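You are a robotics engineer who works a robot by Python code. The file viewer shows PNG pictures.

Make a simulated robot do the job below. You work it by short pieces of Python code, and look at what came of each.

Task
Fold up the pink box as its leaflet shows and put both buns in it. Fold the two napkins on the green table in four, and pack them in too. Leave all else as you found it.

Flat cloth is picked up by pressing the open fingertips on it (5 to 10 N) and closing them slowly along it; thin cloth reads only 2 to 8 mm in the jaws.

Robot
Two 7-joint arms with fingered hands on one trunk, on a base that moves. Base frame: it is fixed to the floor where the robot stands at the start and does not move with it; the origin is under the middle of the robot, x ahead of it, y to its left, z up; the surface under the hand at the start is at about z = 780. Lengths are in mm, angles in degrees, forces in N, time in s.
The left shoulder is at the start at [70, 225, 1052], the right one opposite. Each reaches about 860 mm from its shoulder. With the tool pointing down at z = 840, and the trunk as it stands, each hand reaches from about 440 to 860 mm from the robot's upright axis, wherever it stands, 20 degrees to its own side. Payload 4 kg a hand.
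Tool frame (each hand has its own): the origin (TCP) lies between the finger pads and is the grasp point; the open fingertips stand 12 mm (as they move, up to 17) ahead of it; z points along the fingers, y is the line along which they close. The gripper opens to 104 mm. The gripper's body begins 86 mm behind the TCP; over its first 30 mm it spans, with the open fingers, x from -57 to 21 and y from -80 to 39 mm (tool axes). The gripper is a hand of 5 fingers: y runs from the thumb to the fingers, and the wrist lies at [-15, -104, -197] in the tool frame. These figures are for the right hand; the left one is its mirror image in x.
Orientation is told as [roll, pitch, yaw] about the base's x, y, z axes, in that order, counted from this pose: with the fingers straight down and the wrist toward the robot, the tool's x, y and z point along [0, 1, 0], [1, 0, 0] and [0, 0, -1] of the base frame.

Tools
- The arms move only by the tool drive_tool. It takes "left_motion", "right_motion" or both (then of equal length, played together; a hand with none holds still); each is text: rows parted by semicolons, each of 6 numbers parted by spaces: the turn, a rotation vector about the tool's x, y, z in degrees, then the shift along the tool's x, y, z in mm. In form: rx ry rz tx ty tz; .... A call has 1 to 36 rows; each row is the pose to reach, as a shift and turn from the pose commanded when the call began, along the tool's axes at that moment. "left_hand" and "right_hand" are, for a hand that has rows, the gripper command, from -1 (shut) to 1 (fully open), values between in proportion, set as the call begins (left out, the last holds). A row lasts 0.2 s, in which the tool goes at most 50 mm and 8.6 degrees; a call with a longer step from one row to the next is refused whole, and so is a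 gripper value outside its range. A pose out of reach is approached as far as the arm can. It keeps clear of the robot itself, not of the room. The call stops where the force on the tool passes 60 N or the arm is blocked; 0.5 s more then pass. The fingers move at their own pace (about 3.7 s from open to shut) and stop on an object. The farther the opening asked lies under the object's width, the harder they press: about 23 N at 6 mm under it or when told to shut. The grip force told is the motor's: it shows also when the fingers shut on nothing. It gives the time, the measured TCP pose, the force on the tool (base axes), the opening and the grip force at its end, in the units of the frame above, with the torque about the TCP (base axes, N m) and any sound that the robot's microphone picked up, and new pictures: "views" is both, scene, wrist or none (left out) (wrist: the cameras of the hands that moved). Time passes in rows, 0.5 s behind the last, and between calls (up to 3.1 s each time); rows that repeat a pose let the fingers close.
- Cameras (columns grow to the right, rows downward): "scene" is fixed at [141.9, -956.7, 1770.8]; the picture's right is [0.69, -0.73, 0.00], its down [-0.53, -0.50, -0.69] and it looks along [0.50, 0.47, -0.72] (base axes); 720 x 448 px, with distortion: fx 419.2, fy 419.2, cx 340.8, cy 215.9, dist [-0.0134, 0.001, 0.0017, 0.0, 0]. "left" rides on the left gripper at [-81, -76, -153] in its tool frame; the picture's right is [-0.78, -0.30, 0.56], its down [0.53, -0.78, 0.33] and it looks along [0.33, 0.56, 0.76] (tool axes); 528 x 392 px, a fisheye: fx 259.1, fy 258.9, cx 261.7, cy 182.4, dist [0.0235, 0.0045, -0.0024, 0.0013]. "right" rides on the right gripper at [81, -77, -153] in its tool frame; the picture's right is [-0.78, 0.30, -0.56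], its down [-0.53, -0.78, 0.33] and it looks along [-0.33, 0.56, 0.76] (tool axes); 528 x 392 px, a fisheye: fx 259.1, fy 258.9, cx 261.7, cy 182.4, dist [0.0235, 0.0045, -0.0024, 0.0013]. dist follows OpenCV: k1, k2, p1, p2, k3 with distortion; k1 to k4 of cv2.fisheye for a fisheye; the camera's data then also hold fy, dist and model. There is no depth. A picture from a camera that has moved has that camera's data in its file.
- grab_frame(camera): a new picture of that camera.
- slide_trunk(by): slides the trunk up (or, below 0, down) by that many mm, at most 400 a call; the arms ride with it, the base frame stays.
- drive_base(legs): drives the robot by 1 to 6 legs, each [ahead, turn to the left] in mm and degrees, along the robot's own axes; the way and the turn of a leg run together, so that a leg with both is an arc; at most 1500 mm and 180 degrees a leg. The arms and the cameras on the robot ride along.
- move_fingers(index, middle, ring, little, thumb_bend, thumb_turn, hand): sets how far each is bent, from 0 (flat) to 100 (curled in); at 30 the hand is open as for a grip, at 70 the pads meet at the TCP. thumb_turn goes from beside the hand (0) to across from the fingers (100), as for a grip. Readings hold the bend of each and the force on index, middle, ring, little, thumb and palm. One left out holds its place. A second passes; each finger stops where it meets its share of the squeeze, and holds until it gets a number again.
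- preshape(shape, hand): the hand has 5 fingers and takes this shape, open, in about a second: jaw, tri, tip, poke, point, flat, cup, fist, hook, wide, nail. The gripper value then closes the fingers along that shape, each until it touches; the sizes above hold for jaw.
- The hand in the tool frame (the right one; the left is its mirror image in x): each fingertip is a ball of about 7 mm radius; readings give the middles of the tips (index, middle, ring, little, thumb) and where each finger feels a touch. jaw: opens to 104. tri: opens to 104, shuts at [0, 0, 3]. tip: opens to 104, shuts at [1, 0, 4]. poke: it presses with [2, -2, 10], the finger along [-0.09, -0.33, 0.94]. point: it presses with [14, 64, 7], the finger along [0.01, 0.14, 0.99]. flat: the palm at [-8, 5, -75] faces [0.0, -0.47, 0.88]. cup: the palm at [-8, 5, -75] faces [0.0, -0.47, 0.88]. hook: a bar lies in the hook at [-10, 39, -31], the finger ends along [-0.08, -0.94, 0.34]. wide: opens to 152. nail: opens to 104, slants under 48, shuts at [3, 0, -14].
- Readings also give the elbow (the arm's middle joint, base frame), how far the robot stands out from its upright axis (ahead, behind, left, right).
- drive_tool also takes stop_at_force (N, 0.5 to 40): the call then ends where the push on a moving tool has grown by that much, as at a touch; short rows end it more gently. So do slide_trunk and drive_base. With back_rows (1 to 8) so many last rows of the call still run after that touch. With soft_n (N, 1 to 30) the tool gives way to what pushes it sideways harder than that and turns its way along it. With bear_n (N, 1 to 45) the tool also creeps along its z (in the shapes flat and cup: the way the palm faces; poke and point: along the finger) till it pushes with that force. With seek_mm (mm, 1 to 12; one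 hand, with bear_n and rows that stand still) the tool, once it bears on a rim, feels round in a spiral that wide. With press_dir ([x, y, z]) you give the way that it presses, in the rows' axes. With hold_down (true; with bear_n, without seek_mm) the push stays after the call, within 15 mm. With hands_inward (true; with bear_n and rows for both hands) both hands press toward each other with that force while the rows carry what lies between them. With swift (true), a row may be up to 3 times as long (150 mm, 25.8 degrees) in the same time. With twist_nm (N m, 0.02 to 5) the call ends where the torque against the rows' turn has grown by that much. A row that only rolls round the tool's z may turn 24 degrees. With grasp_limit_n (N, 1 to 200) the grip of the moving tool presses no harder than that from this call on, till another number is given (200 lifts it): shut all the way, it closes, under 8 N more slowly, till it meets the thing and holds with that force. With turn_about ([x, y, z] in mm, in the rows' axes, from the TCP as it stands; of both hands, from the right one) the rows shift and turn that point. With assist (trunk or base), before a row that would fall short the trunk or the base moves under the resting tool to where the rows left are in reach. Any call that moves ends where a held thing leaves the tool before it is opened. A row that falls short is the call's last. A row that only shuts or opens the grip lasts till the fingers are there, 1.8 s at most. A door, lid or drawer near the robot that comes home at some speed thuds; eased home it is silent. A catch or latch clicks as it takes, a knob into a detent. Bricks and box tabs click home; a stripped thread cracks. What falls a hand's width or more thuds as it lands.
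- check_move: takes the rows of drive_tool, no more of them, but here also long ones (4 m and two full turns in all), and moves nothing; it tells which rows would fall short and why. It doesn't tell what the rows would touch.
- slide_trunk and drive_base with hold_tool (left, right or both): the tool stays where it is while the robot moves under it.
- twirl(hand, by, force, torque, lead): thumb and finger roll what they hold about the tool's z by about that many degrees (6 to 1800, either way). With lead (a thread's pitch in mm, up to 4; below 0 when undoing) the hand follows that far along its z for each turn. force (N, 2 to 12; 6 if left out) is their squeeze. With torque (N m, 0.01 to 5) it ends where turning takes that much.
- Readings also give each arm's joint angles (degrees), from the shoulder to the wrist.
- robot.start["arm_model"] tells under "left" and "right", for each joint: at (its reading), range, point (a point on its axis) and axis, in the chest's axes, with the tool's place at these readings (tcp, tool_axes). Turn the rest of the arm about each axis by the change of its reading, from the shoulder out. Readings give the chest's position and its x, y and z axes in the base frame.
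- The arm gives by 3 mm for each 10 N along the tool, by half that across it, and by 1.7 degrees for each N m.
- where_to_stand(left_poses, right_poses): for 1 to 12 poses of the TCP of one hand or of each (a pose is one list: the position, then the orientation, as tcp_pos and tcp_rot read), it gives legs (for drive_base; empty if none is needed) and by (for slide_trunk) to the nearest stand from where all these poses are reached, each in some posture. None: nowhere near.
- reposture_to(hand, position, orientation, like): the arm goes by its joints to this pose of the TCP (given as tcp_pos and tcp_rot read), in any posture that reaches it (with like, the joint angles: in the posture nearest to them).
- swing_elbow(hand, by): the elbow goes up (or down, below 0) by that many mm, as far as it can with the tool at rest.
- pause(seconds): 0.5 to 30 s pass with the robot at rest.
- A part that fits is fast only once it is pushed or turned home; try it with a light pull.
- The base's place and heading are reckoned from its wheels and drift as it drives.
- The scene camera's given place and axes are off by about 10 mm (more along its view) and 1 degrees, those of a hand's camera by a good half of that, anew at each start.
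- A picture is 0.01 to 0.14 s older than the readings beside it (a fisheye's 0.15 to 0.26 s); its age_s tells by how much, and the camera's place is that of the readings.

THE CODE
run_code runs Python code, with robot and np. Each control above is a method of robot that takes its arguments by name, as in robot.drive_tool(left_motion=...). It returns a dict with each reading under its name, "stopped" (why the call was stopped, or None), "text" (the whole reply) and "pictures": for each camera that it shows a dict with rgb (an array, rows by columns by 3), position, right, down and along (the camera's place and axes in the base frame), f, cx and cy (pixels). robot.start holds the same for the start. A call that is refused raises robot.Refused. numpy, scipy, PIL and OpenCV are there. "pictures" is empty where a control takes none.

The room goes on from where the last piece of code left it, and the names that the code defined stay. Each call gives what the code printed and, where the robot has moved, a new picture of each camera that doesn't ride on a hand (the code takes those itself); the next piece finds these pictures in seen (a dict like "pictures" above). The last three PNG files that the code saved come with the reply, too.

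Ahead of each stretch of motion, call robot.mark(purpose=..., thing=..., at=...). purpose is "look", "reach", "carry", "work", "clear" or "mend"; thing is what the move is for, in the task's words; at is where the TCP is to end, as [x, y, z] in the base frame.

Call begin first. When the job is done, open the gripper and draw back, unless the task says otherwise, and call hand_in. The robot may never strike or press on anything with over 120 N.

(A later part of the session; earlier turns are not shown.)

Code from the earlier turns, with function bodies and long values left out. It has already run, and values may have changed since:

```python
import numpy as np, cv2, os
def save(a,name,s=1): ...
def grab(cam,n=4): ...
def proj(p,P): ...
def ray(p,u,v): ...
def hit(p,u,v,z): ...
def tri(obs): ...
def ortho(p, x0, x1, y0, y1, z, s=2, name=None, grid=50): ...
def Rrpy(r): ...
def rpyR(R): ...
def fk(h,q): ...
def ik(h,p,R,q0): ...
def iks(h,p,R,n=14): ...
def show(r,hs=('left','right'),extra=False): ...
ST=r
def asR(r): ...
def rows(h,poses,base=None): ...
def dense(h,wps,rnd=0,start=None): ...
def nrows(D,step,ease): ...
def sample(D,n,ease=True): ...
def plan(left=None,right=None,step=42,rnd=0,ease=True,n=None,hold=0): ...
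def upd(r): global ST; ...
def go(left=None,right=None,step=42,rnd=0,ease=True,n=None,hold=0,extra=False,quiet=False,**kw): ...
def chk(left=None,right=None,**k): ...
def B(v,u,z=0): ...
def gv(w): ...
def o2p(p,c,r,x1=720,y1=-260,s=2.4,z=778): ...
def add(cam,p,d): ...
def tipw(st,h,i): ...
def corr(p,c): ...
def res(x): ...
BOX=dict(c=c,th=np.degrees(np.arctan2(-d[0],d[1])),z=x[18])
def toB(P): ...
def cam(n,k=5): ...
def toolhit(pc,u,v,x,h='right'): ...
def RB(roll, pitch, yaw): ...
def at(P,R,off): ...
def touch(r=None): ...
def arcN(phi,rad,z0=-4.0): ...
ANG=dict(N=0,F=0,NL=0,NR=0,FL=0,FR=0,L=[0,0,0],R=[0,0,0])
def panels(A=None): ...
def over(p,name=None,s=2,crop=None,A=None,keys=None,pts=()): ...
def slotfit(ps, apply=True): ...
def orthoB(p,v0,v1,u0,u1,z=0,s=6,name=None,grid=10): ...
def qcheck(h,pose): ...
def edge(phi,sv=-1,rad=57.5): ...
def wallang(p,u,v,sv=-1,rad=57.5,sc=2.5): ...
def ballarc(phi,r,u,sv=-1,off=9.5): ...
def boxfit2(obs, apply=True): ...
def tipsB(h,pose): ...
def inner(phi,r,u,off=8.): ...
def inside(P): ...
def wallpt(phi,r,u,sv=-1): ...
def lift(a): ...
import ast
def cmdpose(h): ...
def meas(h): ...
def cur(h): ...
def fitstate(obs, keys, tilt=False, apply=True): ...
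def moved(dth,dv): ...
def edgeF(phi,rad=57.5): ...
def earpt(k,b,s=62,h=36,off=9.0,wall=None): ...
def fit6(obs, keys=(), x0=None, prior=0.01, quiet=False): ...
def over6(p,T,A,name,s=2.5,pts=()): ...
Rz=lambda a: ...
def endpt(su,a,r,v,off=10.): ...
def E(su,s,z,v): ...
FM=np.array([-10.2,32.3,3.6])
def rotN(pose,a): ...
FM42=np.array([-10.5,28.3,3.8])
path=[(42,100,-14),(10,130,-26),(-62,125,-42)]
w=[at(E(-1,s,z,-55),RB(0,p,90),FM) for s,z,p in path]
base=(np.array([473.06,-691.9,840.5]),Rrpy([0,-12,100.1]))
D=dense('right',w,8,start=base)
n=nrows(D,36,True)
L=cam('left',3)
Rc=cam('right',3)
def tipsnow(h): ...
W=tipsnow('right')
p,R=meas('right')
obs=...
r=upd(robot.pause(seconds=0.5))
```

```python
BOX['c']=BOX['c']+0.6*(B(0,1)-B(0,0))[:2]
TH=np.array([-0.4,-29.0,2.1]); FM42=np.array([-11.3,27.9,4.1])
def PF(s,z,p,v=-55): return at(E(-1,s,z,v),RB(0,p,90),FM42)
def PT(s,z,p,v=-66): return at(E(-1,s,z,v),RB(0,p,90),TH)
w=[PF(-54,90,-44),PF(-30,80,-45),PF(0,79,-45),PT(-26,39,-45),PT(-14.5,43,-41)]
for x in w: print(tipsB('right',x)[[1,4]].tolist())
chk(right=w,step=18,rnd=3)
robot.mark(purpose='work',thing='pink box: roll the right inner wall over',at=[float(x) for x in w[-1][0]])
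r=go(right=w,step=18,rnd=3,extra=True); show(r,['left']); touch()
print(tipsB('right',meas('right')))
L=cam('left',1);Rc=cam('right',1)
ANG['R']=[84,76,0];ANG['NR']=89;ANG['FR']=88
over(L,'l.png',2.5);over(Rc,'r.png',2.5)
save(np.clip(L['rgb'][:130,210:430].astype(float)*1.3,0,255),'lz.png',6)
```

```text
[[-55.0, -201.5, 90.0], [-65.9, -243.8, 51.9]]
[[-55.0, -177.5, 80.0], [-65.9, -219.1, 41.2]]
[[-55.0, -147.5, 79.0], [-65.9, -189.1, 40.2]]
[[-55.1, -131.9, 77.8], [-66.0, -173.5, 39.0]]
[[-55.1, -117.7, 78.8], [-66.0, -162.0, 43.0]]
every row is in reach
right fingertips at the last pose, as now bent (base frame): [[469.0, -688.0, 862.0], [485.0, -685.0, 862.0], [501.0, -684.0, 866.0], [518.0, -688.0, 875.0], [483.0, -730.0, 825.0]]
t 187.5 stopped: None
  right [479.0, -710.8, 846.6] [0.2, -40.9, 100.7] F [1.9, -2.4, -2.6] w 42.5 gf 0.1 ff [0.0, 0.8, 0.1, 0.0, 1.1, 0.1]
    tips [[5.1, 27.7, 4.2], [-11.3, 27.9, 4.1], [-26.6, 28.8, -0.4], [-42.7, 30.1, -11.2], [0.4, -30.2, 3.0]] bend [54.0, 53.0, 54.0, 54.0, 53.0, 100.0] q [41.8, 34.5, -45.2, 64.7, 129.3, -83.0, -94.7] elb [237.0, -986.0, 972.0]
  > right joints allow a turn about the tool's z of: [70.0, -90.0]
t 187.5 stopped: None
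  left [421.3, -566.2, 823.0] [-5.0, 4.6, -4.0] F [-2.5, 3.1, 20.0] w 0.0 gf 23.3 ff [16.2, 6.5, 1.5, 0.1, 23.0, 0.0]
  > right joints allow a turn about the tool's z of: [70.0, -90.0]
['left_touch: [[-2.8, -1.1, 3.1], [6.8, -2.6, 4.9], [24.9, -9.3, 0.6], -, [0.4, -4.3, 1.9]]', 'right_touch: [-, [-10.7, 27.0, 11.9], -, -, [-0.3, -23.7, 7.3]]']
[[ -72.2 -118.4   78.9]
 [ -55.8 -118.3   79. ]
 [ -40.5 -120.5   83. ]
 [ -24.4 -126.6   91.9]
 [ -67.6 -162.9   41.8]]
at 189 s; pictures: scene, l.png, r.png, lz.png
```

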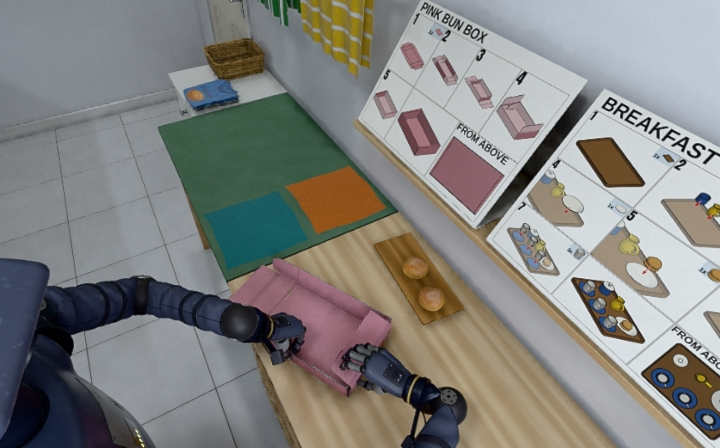

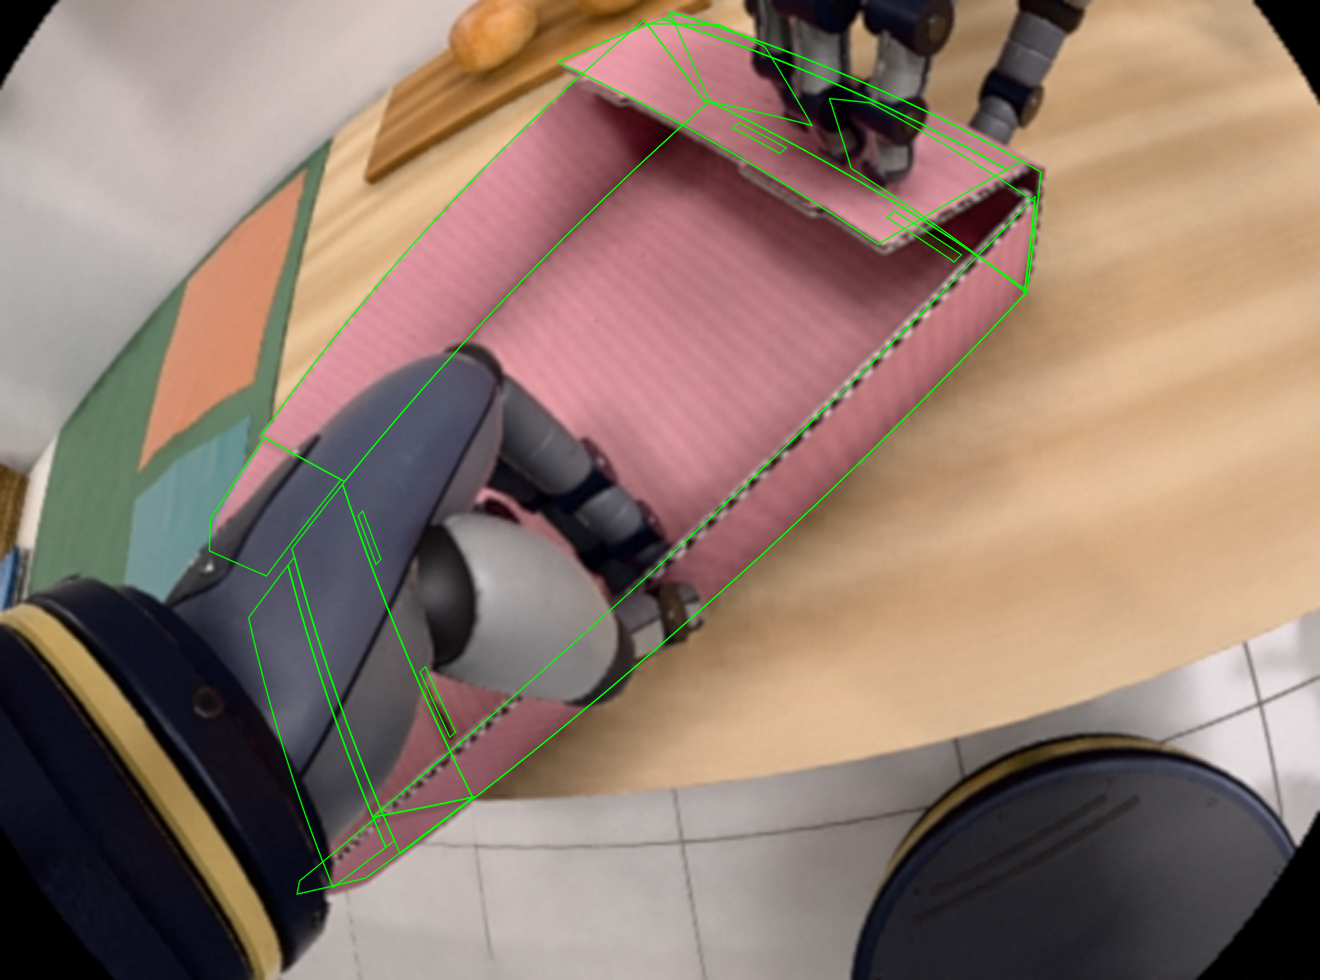

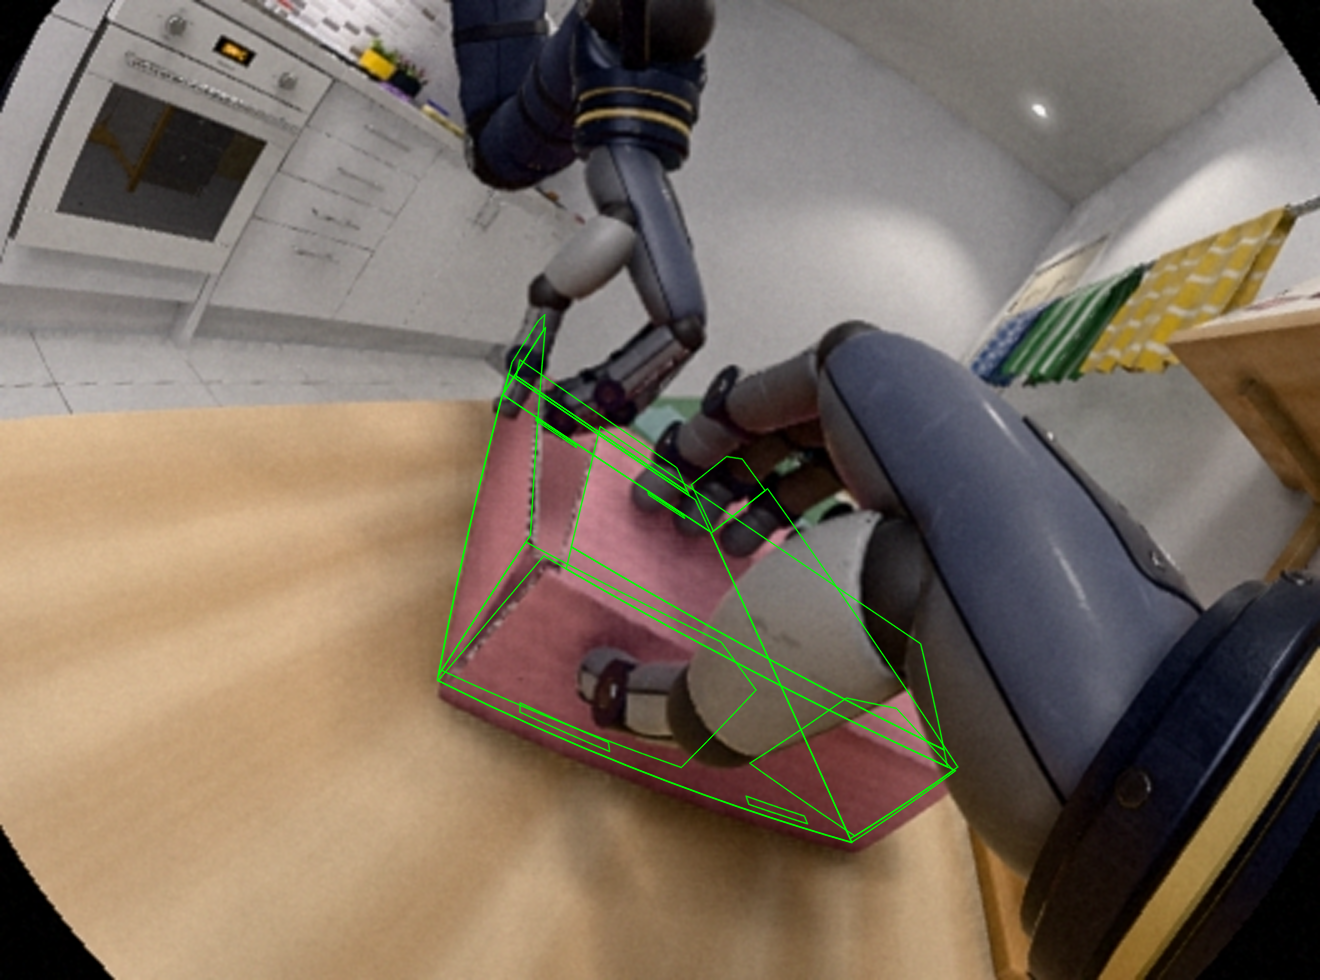

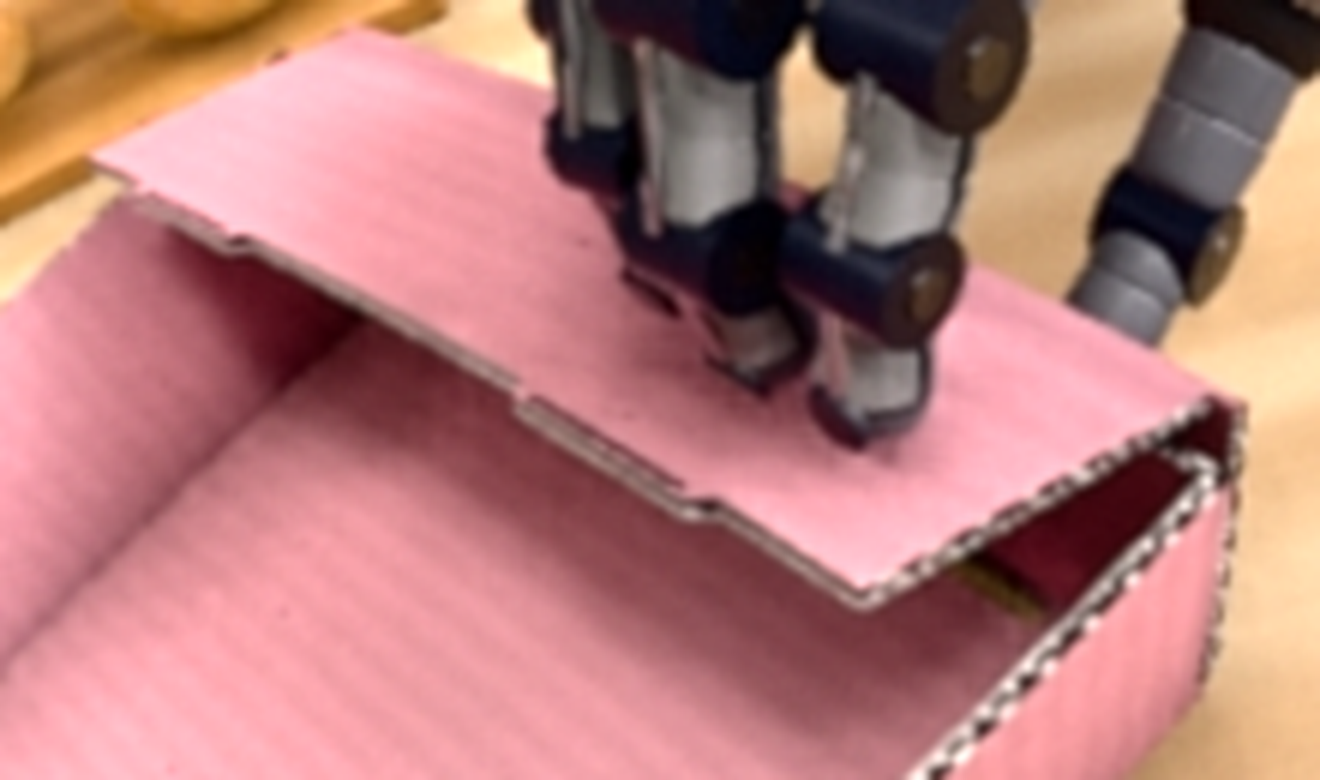

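```python
w=[PT(-13.5,40,-29),PT(-13,31,-25),PT(-13,26,-21)]
for x in w: print(tipsB('right',x)[[1,4]].tolist())
r=go(right=w,n=7,rnd=1,extra=True); show(r,['left']); touch()
print(tipsB('right',meas('right')))
L=cam('left',1);Rc=cam('right',1)
ANG['R']=[85,100,27];ANG['F']=88
over(L,'l.png',2.5);save(Rc['rgb'],'r.png',2.5)
save(np.clip(L['rgb'][:150,210:430].astype(float)*1.3,0,255),'lz.png',6)
```

```text
[[-55.1, -110.3, 65.8], [-66.8, -161.6, 38.6]]
[[-55.1, -108.1, 53.2], [-66.8, -161.2, 29.7]]
[[-55.1, -106.7, 44.5], [-66.8, -161.3, 24.7]]
t 193.4 stopped: None
  right [479.1, -702.0, 831.5] [-1.0, -22.2, 101.5] F [0.4, -3.8, 16.5] w 43.2 gf 0.0 ff [1.5, 17.1, 0.0, 0.0, 0.0, 0.1]
    tips [[5.6, 29.8, 3.8], [-9.9, 27.8, 1.5], [-26.6, 28.8, -0.4], [-42.7, 30.1, -11.2], [0.8, -27.7, 2.9]] bend [54.0, 55.0, 54.0, 54.0, 54.0, 100.0] q [46.9, 37.3, -53.3, 75.7, 115.0, -74.2, -83.6] elb [246.0, -998.0, 995.0]
  > right joints allow a turn about the tool's z of: [220.0, -110.0]
t 193.4 stopped: None
  left [421.8, -566.1, 823.2] [-5.0, 4.3, -3.9] F [2.3, 2.7, 19.6] w 0.0 gf 22.4 ff [17.3, 7.4, 1.8, 0.0, 21.0, 0.0]
  > right joints allow a turn about the tool's z of: [220.0, -110.0]
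['left_touch: [[-3.2, -0.1, 3.0], [7.6, -2.2, 3.7], [25.1, -8.3, -0.1], -, [-0.6, -4.9, 2.3]]', 'right_touch: [[7.1, 25.8, 8.6], [-7.4, 26.9, 10.2], -, -, -]']
[[ -71.3 -104.4   56.4]
 [ -55.8 -107.    58.1]
 [ -39.1 -106.7   60.5]
 [ -23.2 -109.5   71.2]
 [ -65.8 -158.    35.6]]
at 195 s; pictures: scene, l.png, r.png, lz.png
```

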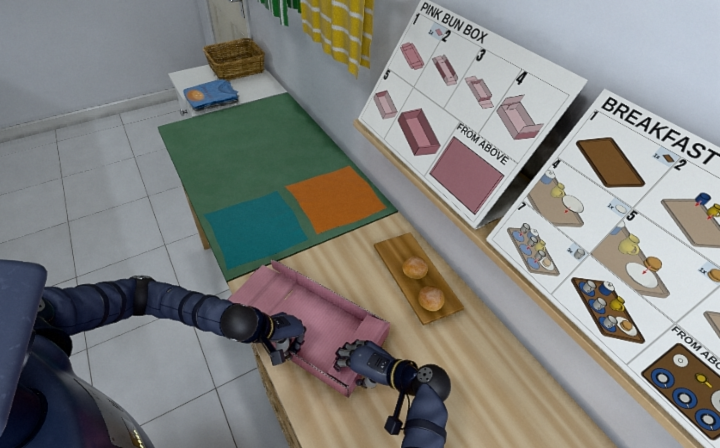

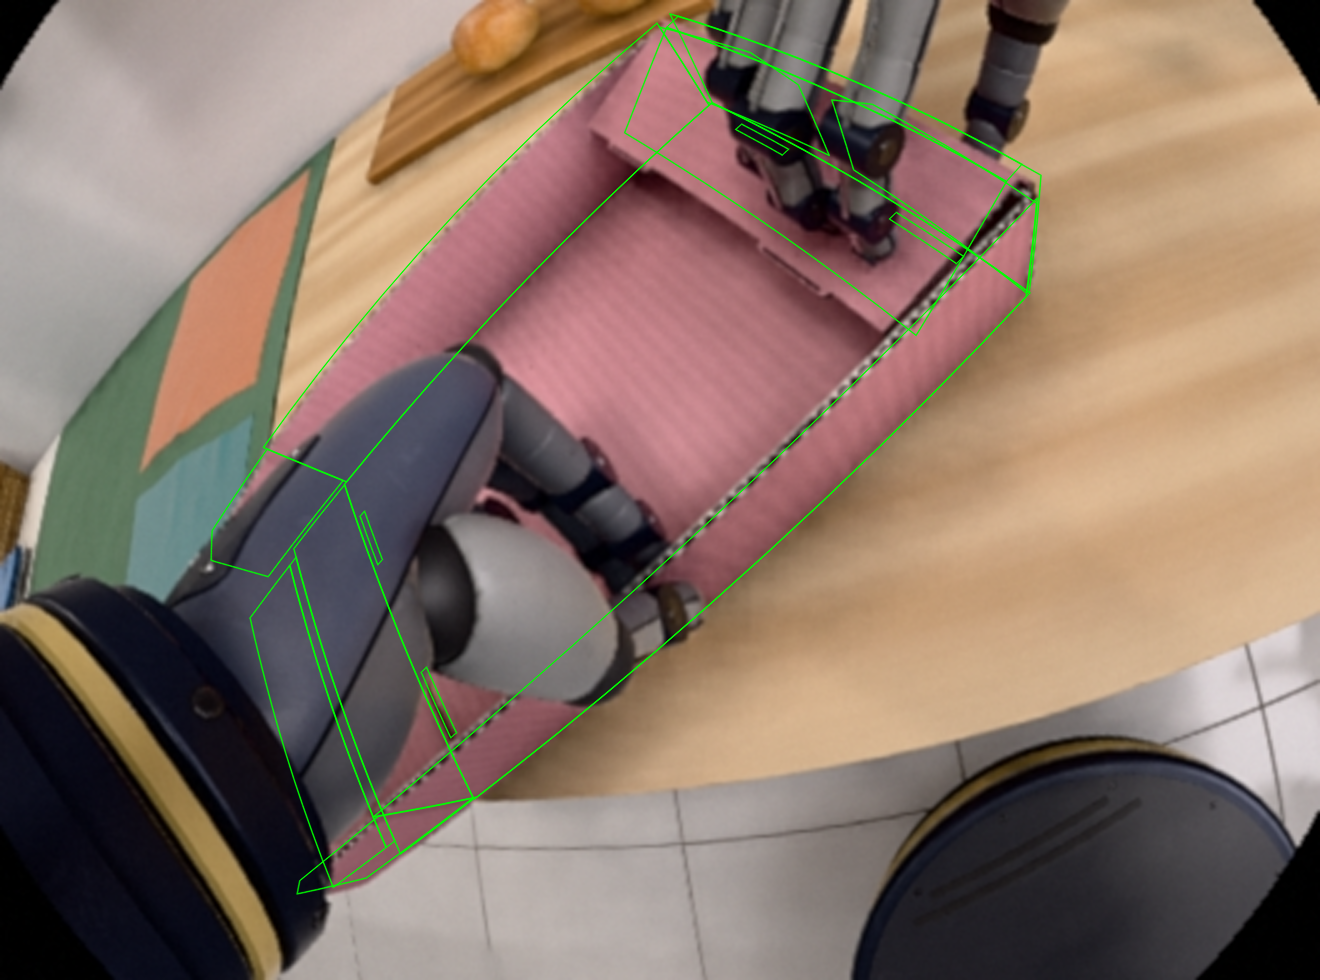

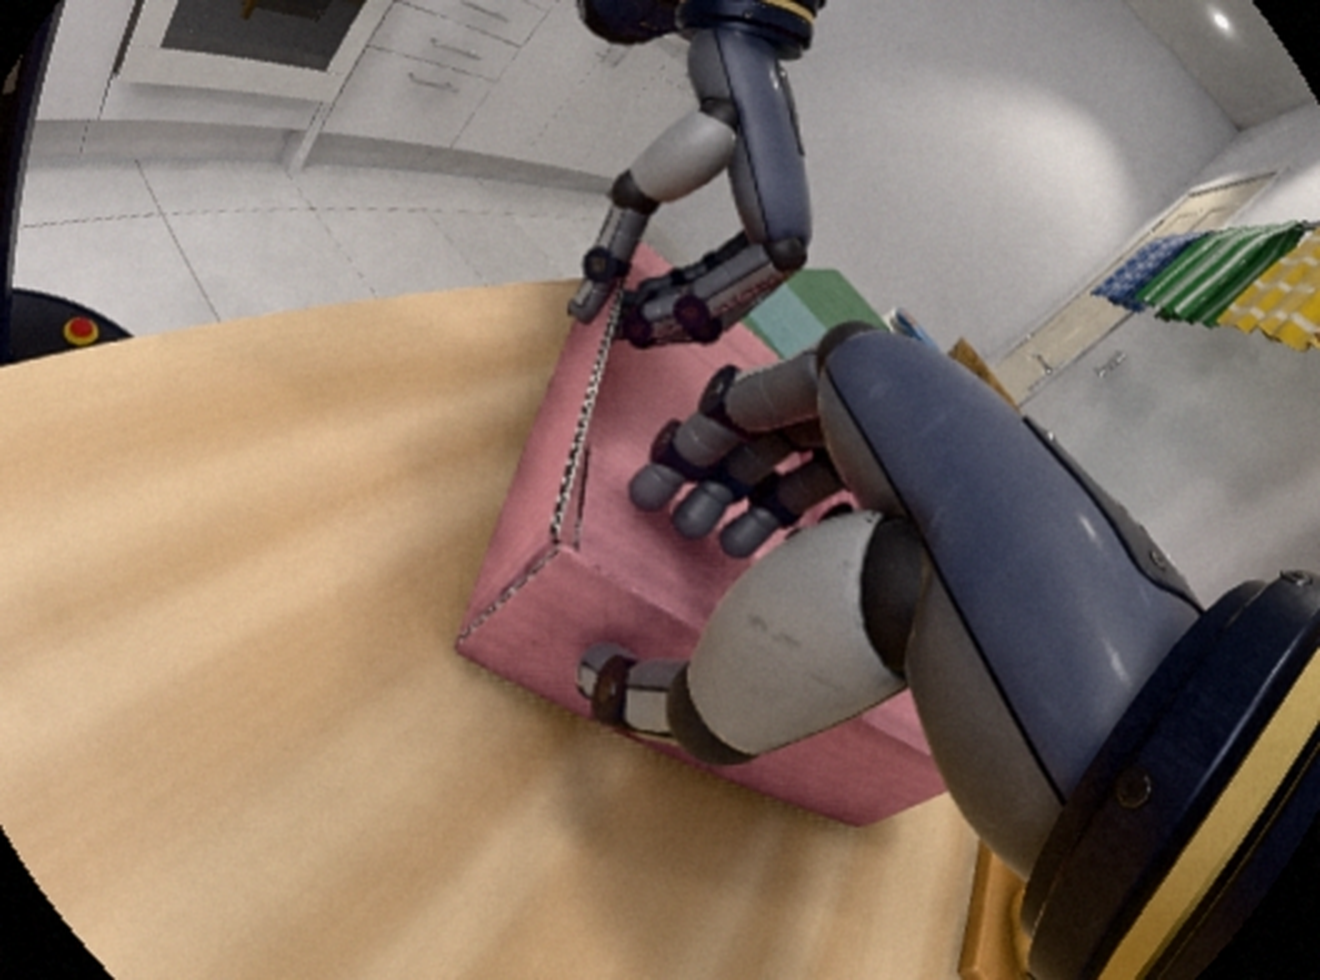

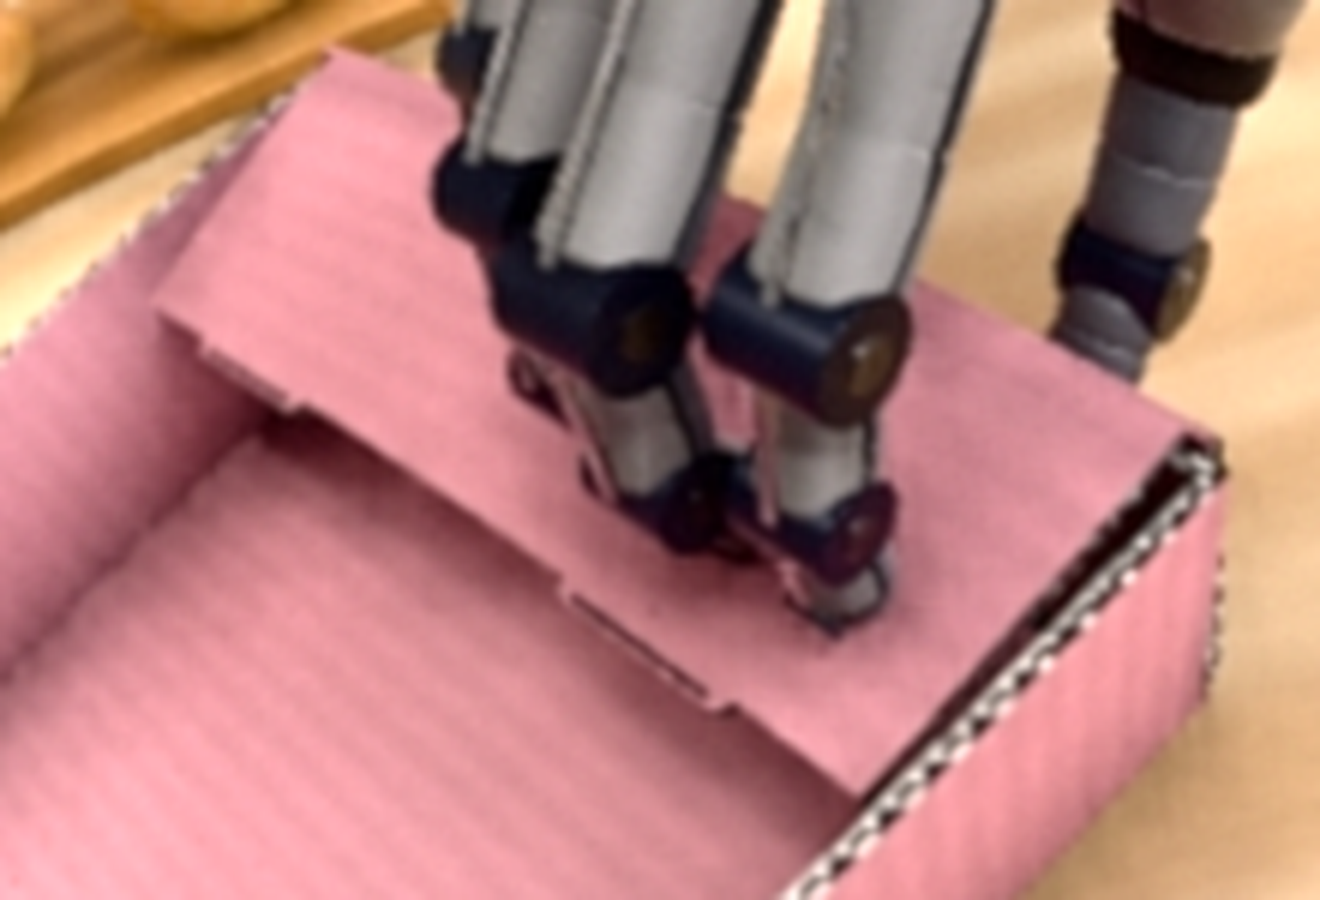

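```python
print(tipsB('right',cur('right')), ST['time_s'])
base=w[-1]
w2=[PT(-14.5,22,-14)]
print(tipsB('right',w2[0]))
D=dense('right',w2,0,start=base)
r=upd(robot.drive_tool(right_motion=rows('right',sample(D,4,False),base=base))); show(r,extra=True); touch()
print(tipsB('right',meas('right')))
L=cam('left',1);Rc=cam('right',1)
over(L,'l.png',2.5);save(Rc['rgb'],'r.png',2.5)
save(np.clip(L['rgb'][:150,210:430].astype(float)*1.3,0,255),'lz.png',6)
```

```text
[[ -71.1 -104.4   44.7]
 [ -55.7 -107.1   46.5]
 [ -39.  -106.8   49. ]
 [ -23.2 -109.5   59.9]
 [ -66.  -158.4   25.2]] 193.4
[[ -72.  -104.5   34.6]
 [ -56.5 -107.    36.3]
 [ -39.8 -106.5   38.4]
 [ -23.7 -107.9   49.2]
 [ -67.2 -160.5   21.5]]
t 198.8 stopped: None
  left [421.5, -566.0, 823.2] [-5.0, 4.2, -3.9] F [3.7, 1.2, 19.5] w 0.0 gf 22.6 ff [17.8, 7.5, 2.0, 0.1, 20.5, 0.1]
    tips [[-2.0, 3.2, 2.9], [10.3, 1.2, 2.3], [27.9, -2.2, -0.7], [41.8, 1.7, -13.2], [-2.0, -9.0, 1.3]] bend [71.0, 72.0, 73.0, 72.0, 68.0, 100.0] q [38.0, 23.0, -62.0, 116.0, 18.3, -92.2, 65.4] elb [238.0, -248.0, 933.0]
  right [478.9, -700.2, 834.3] [-1.5, -16.4, 101.5] F [-4.1, -2.4, 31.8] w 42.5 gf 0.1 ff [2.1, 31.0, 0.0, 0.0, 0.1, 0.1]
    tips [[5.6, 29.8, 3.8], [-11.2, 27.7, 1.3], [-26.6, 28.8, -0.4], [-42.7, 30.1, -11.2], [-0.2, -29.8, 2.6]] bend [53.0, 55.0, 54.0, 54.0, 54.0, 100.0] q [49.1, 37.7, -55.6, 79.1, 109.8, -72.8, -78.4] elb [252.0, -1000.0, 1003.0]
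  > right joints allow a turn about the tool's z of: [220.0, -110.0]
['left_touch: [[-3.3, -0.2, 2.4], [7.6, -1.4, 4.7], [25.6, -8.2, -1.1], -, [-0.1, -3.7, 2.1]]', 'right_touch: [[8.3, 29.3, 11.0], [-6.6, 26.1, 9.5], -, -, -]']
[[ -71.1 -102.    56.2]
 [ -54.4 -104.6   58.4]
 [ -39.  -104.    60.8]
 [ -23.2 -105.7   71.9]
 [ -64.6 -159.5   40.7]]
at 201 s; pictures: scene, l.png, r.png, lz.png
```

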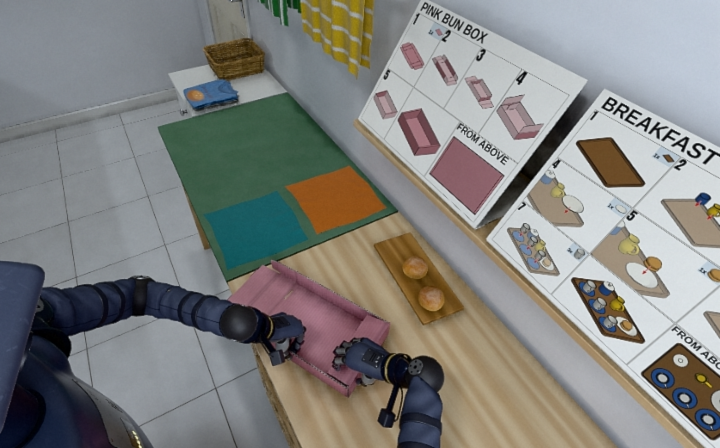

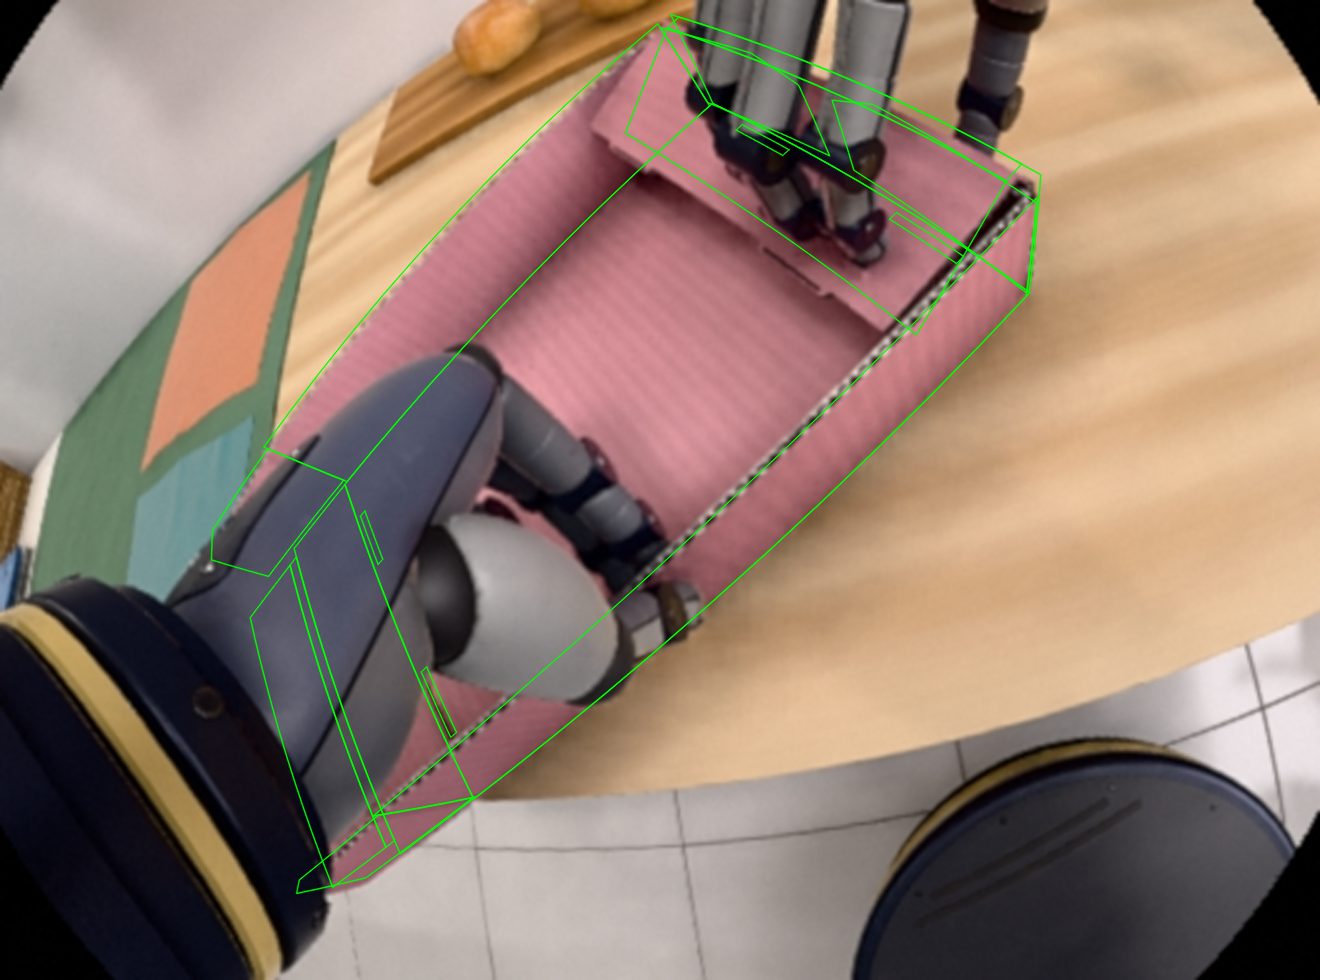

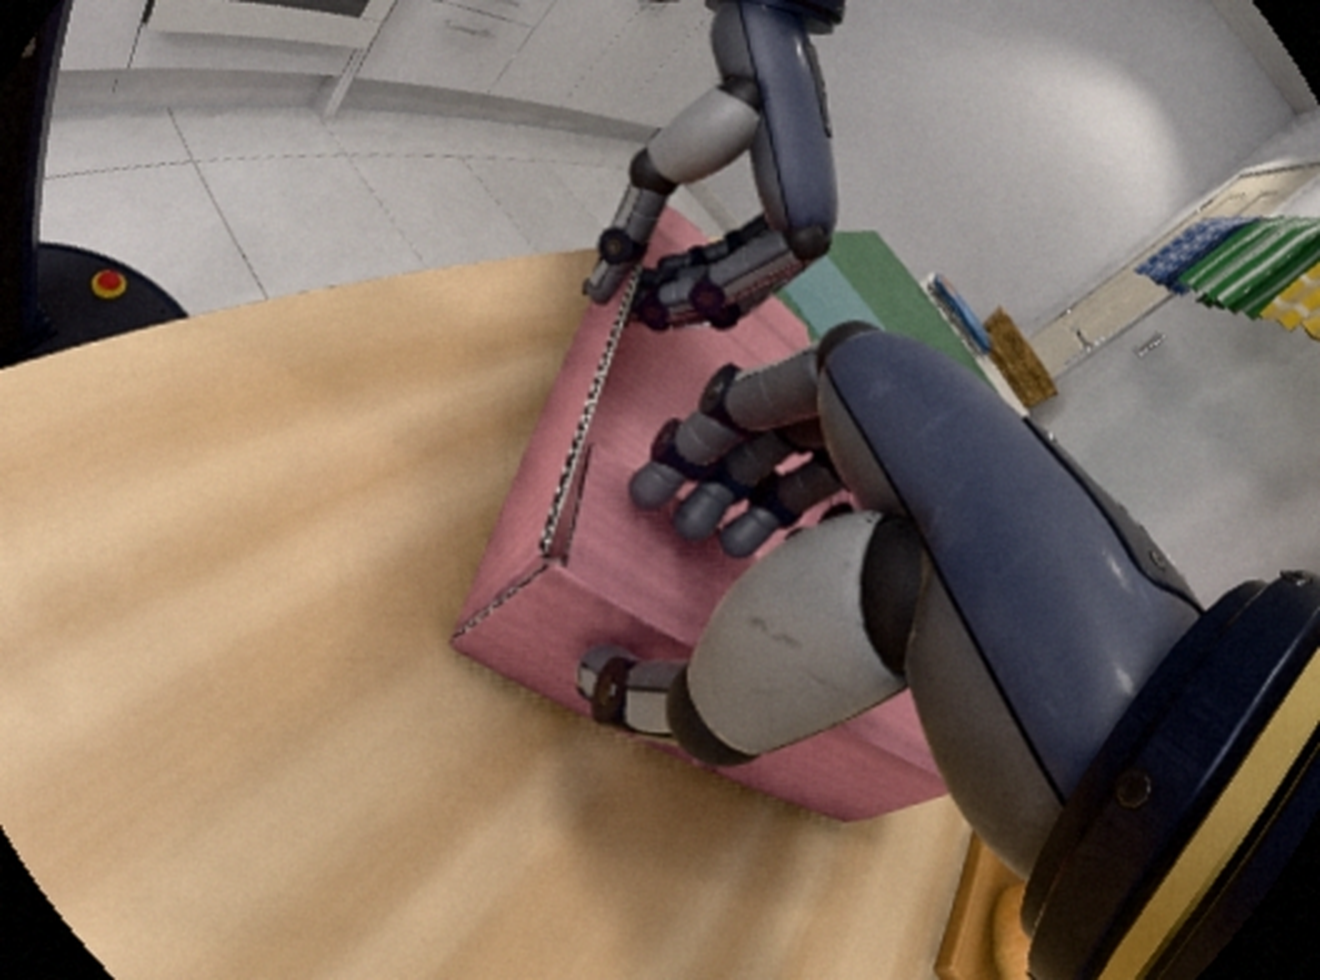

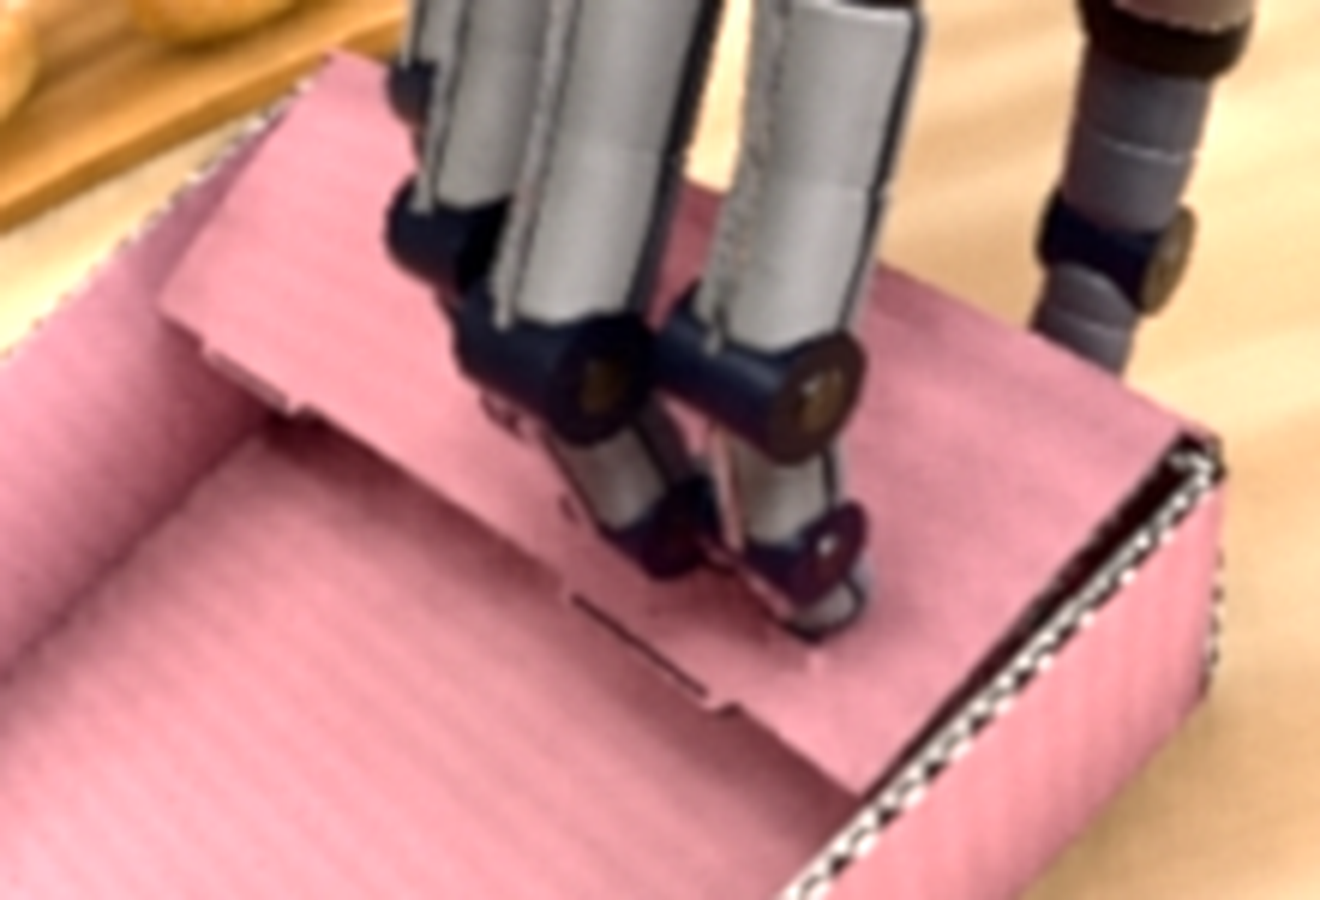

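```python
base=w2[-1]
w3=[PF(41,60,-21),PF(34,65,-26),PF(22,65,-31)]
for x in w3: print(tipsB('right',x)[[1,4]].tolist())
D=dense('right',w3,1.5,start=base)
robot.mark(purpose='mend',thing='pink box: right inner wall',at=[float(x) for x in w3[-1][0]])
r=upd(robot.drive_tool(right_motion=rows('right',sample(D,7),base=base))); show(r,extra=True); touch()
print(tipsB('right',meas('right')))
L=cam('left',1);Rc=cam('right',1)
ANG['R']=[68,110,0];ANG['F']=88
over(L,'l.png',2.5);save(Rc['rgb'],'r.png',2.5)
save(np.clip(L['rgb'][:150,210:430].astype(float)*1.3,0,255),'lz.png',6)
```

```text
[[-55.1, -107.7, 62.5], [-66.1, -160.9, 40.7]]
[[-55.1, -114.9, 67.4], [-66.1, -166.0, 41.1]]
[[-55.1, -127.1, 67.3], [-66.1, -175.7, 36.6]]
t 203.0 stopped: None
  left [422.0, -566.1, 823.0] [-5.1, 4.5, -4.0] F [-1.8, 2.4, 20.5] w 0.0 gf 23.3 ff [16.6, 6.4, 1.5, 0.0, 22.9, 0.1]
    tips [[-2.0, 3.2, 2.9], [10.3, 1.2, 2.3], [27.9, -2.2, -0.7], [41.8, 1.7, -13.2], [-2.0, -8.1, 2.6]] bend [71.0, 72.0, 73.0, 72.0, 68.0, 100.0] q [38.0, 22.9, -61.9, 116.3, 18.6, -92.6, 65.4] elb [239.0, -249.0, 933.0]
  right [481.4, -718.7, 838.2] [-0.5, -31.3, 101.3] F [-0.4, 1.8, 0.4] w 42.5 gf 0.0 ff [0.1, 2.6, 0.0, 0.1, 0.1, 0.1]
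    tips [[6.2, 28.3, 3.7], [-11.6, 28.5, 3.1], [-26.6, 28.8, -0.4], [-42.7, 30.1, -11.2], [-0.2, -29.8, 2.6]] bend [54.0, 54.0, 54.0, 54.0, 54.0, 100.0] q [44.0, 36.7, -48.0, 69.2, 122.4, -79.9, -90.6] elb [239.0, -996.0, 984.0]
  > right joints allow a turn about the tool's z of: [60.0, -100.0]
['left_touch: [[-3.7, -0.4, 3.4], [7.0, -2.8, 3.6], [24.3, -8.2, 0.0], -, [0.4, -5.3, 1.5]]', 'right_touch: [-, [-9.6, 26.2, 11.6], -, -, -]']
[[ -72.7 -124.2   67. ]
 [ -54.9 -124.2   67.7]
 [ -39.9 -125.7   71. ]
 [ -23.8 -130.2   81. ]
 [ -65.8 -174.4   37.8]]
at 205 s; pictures: scene, l.png, r.png, lz.png
```

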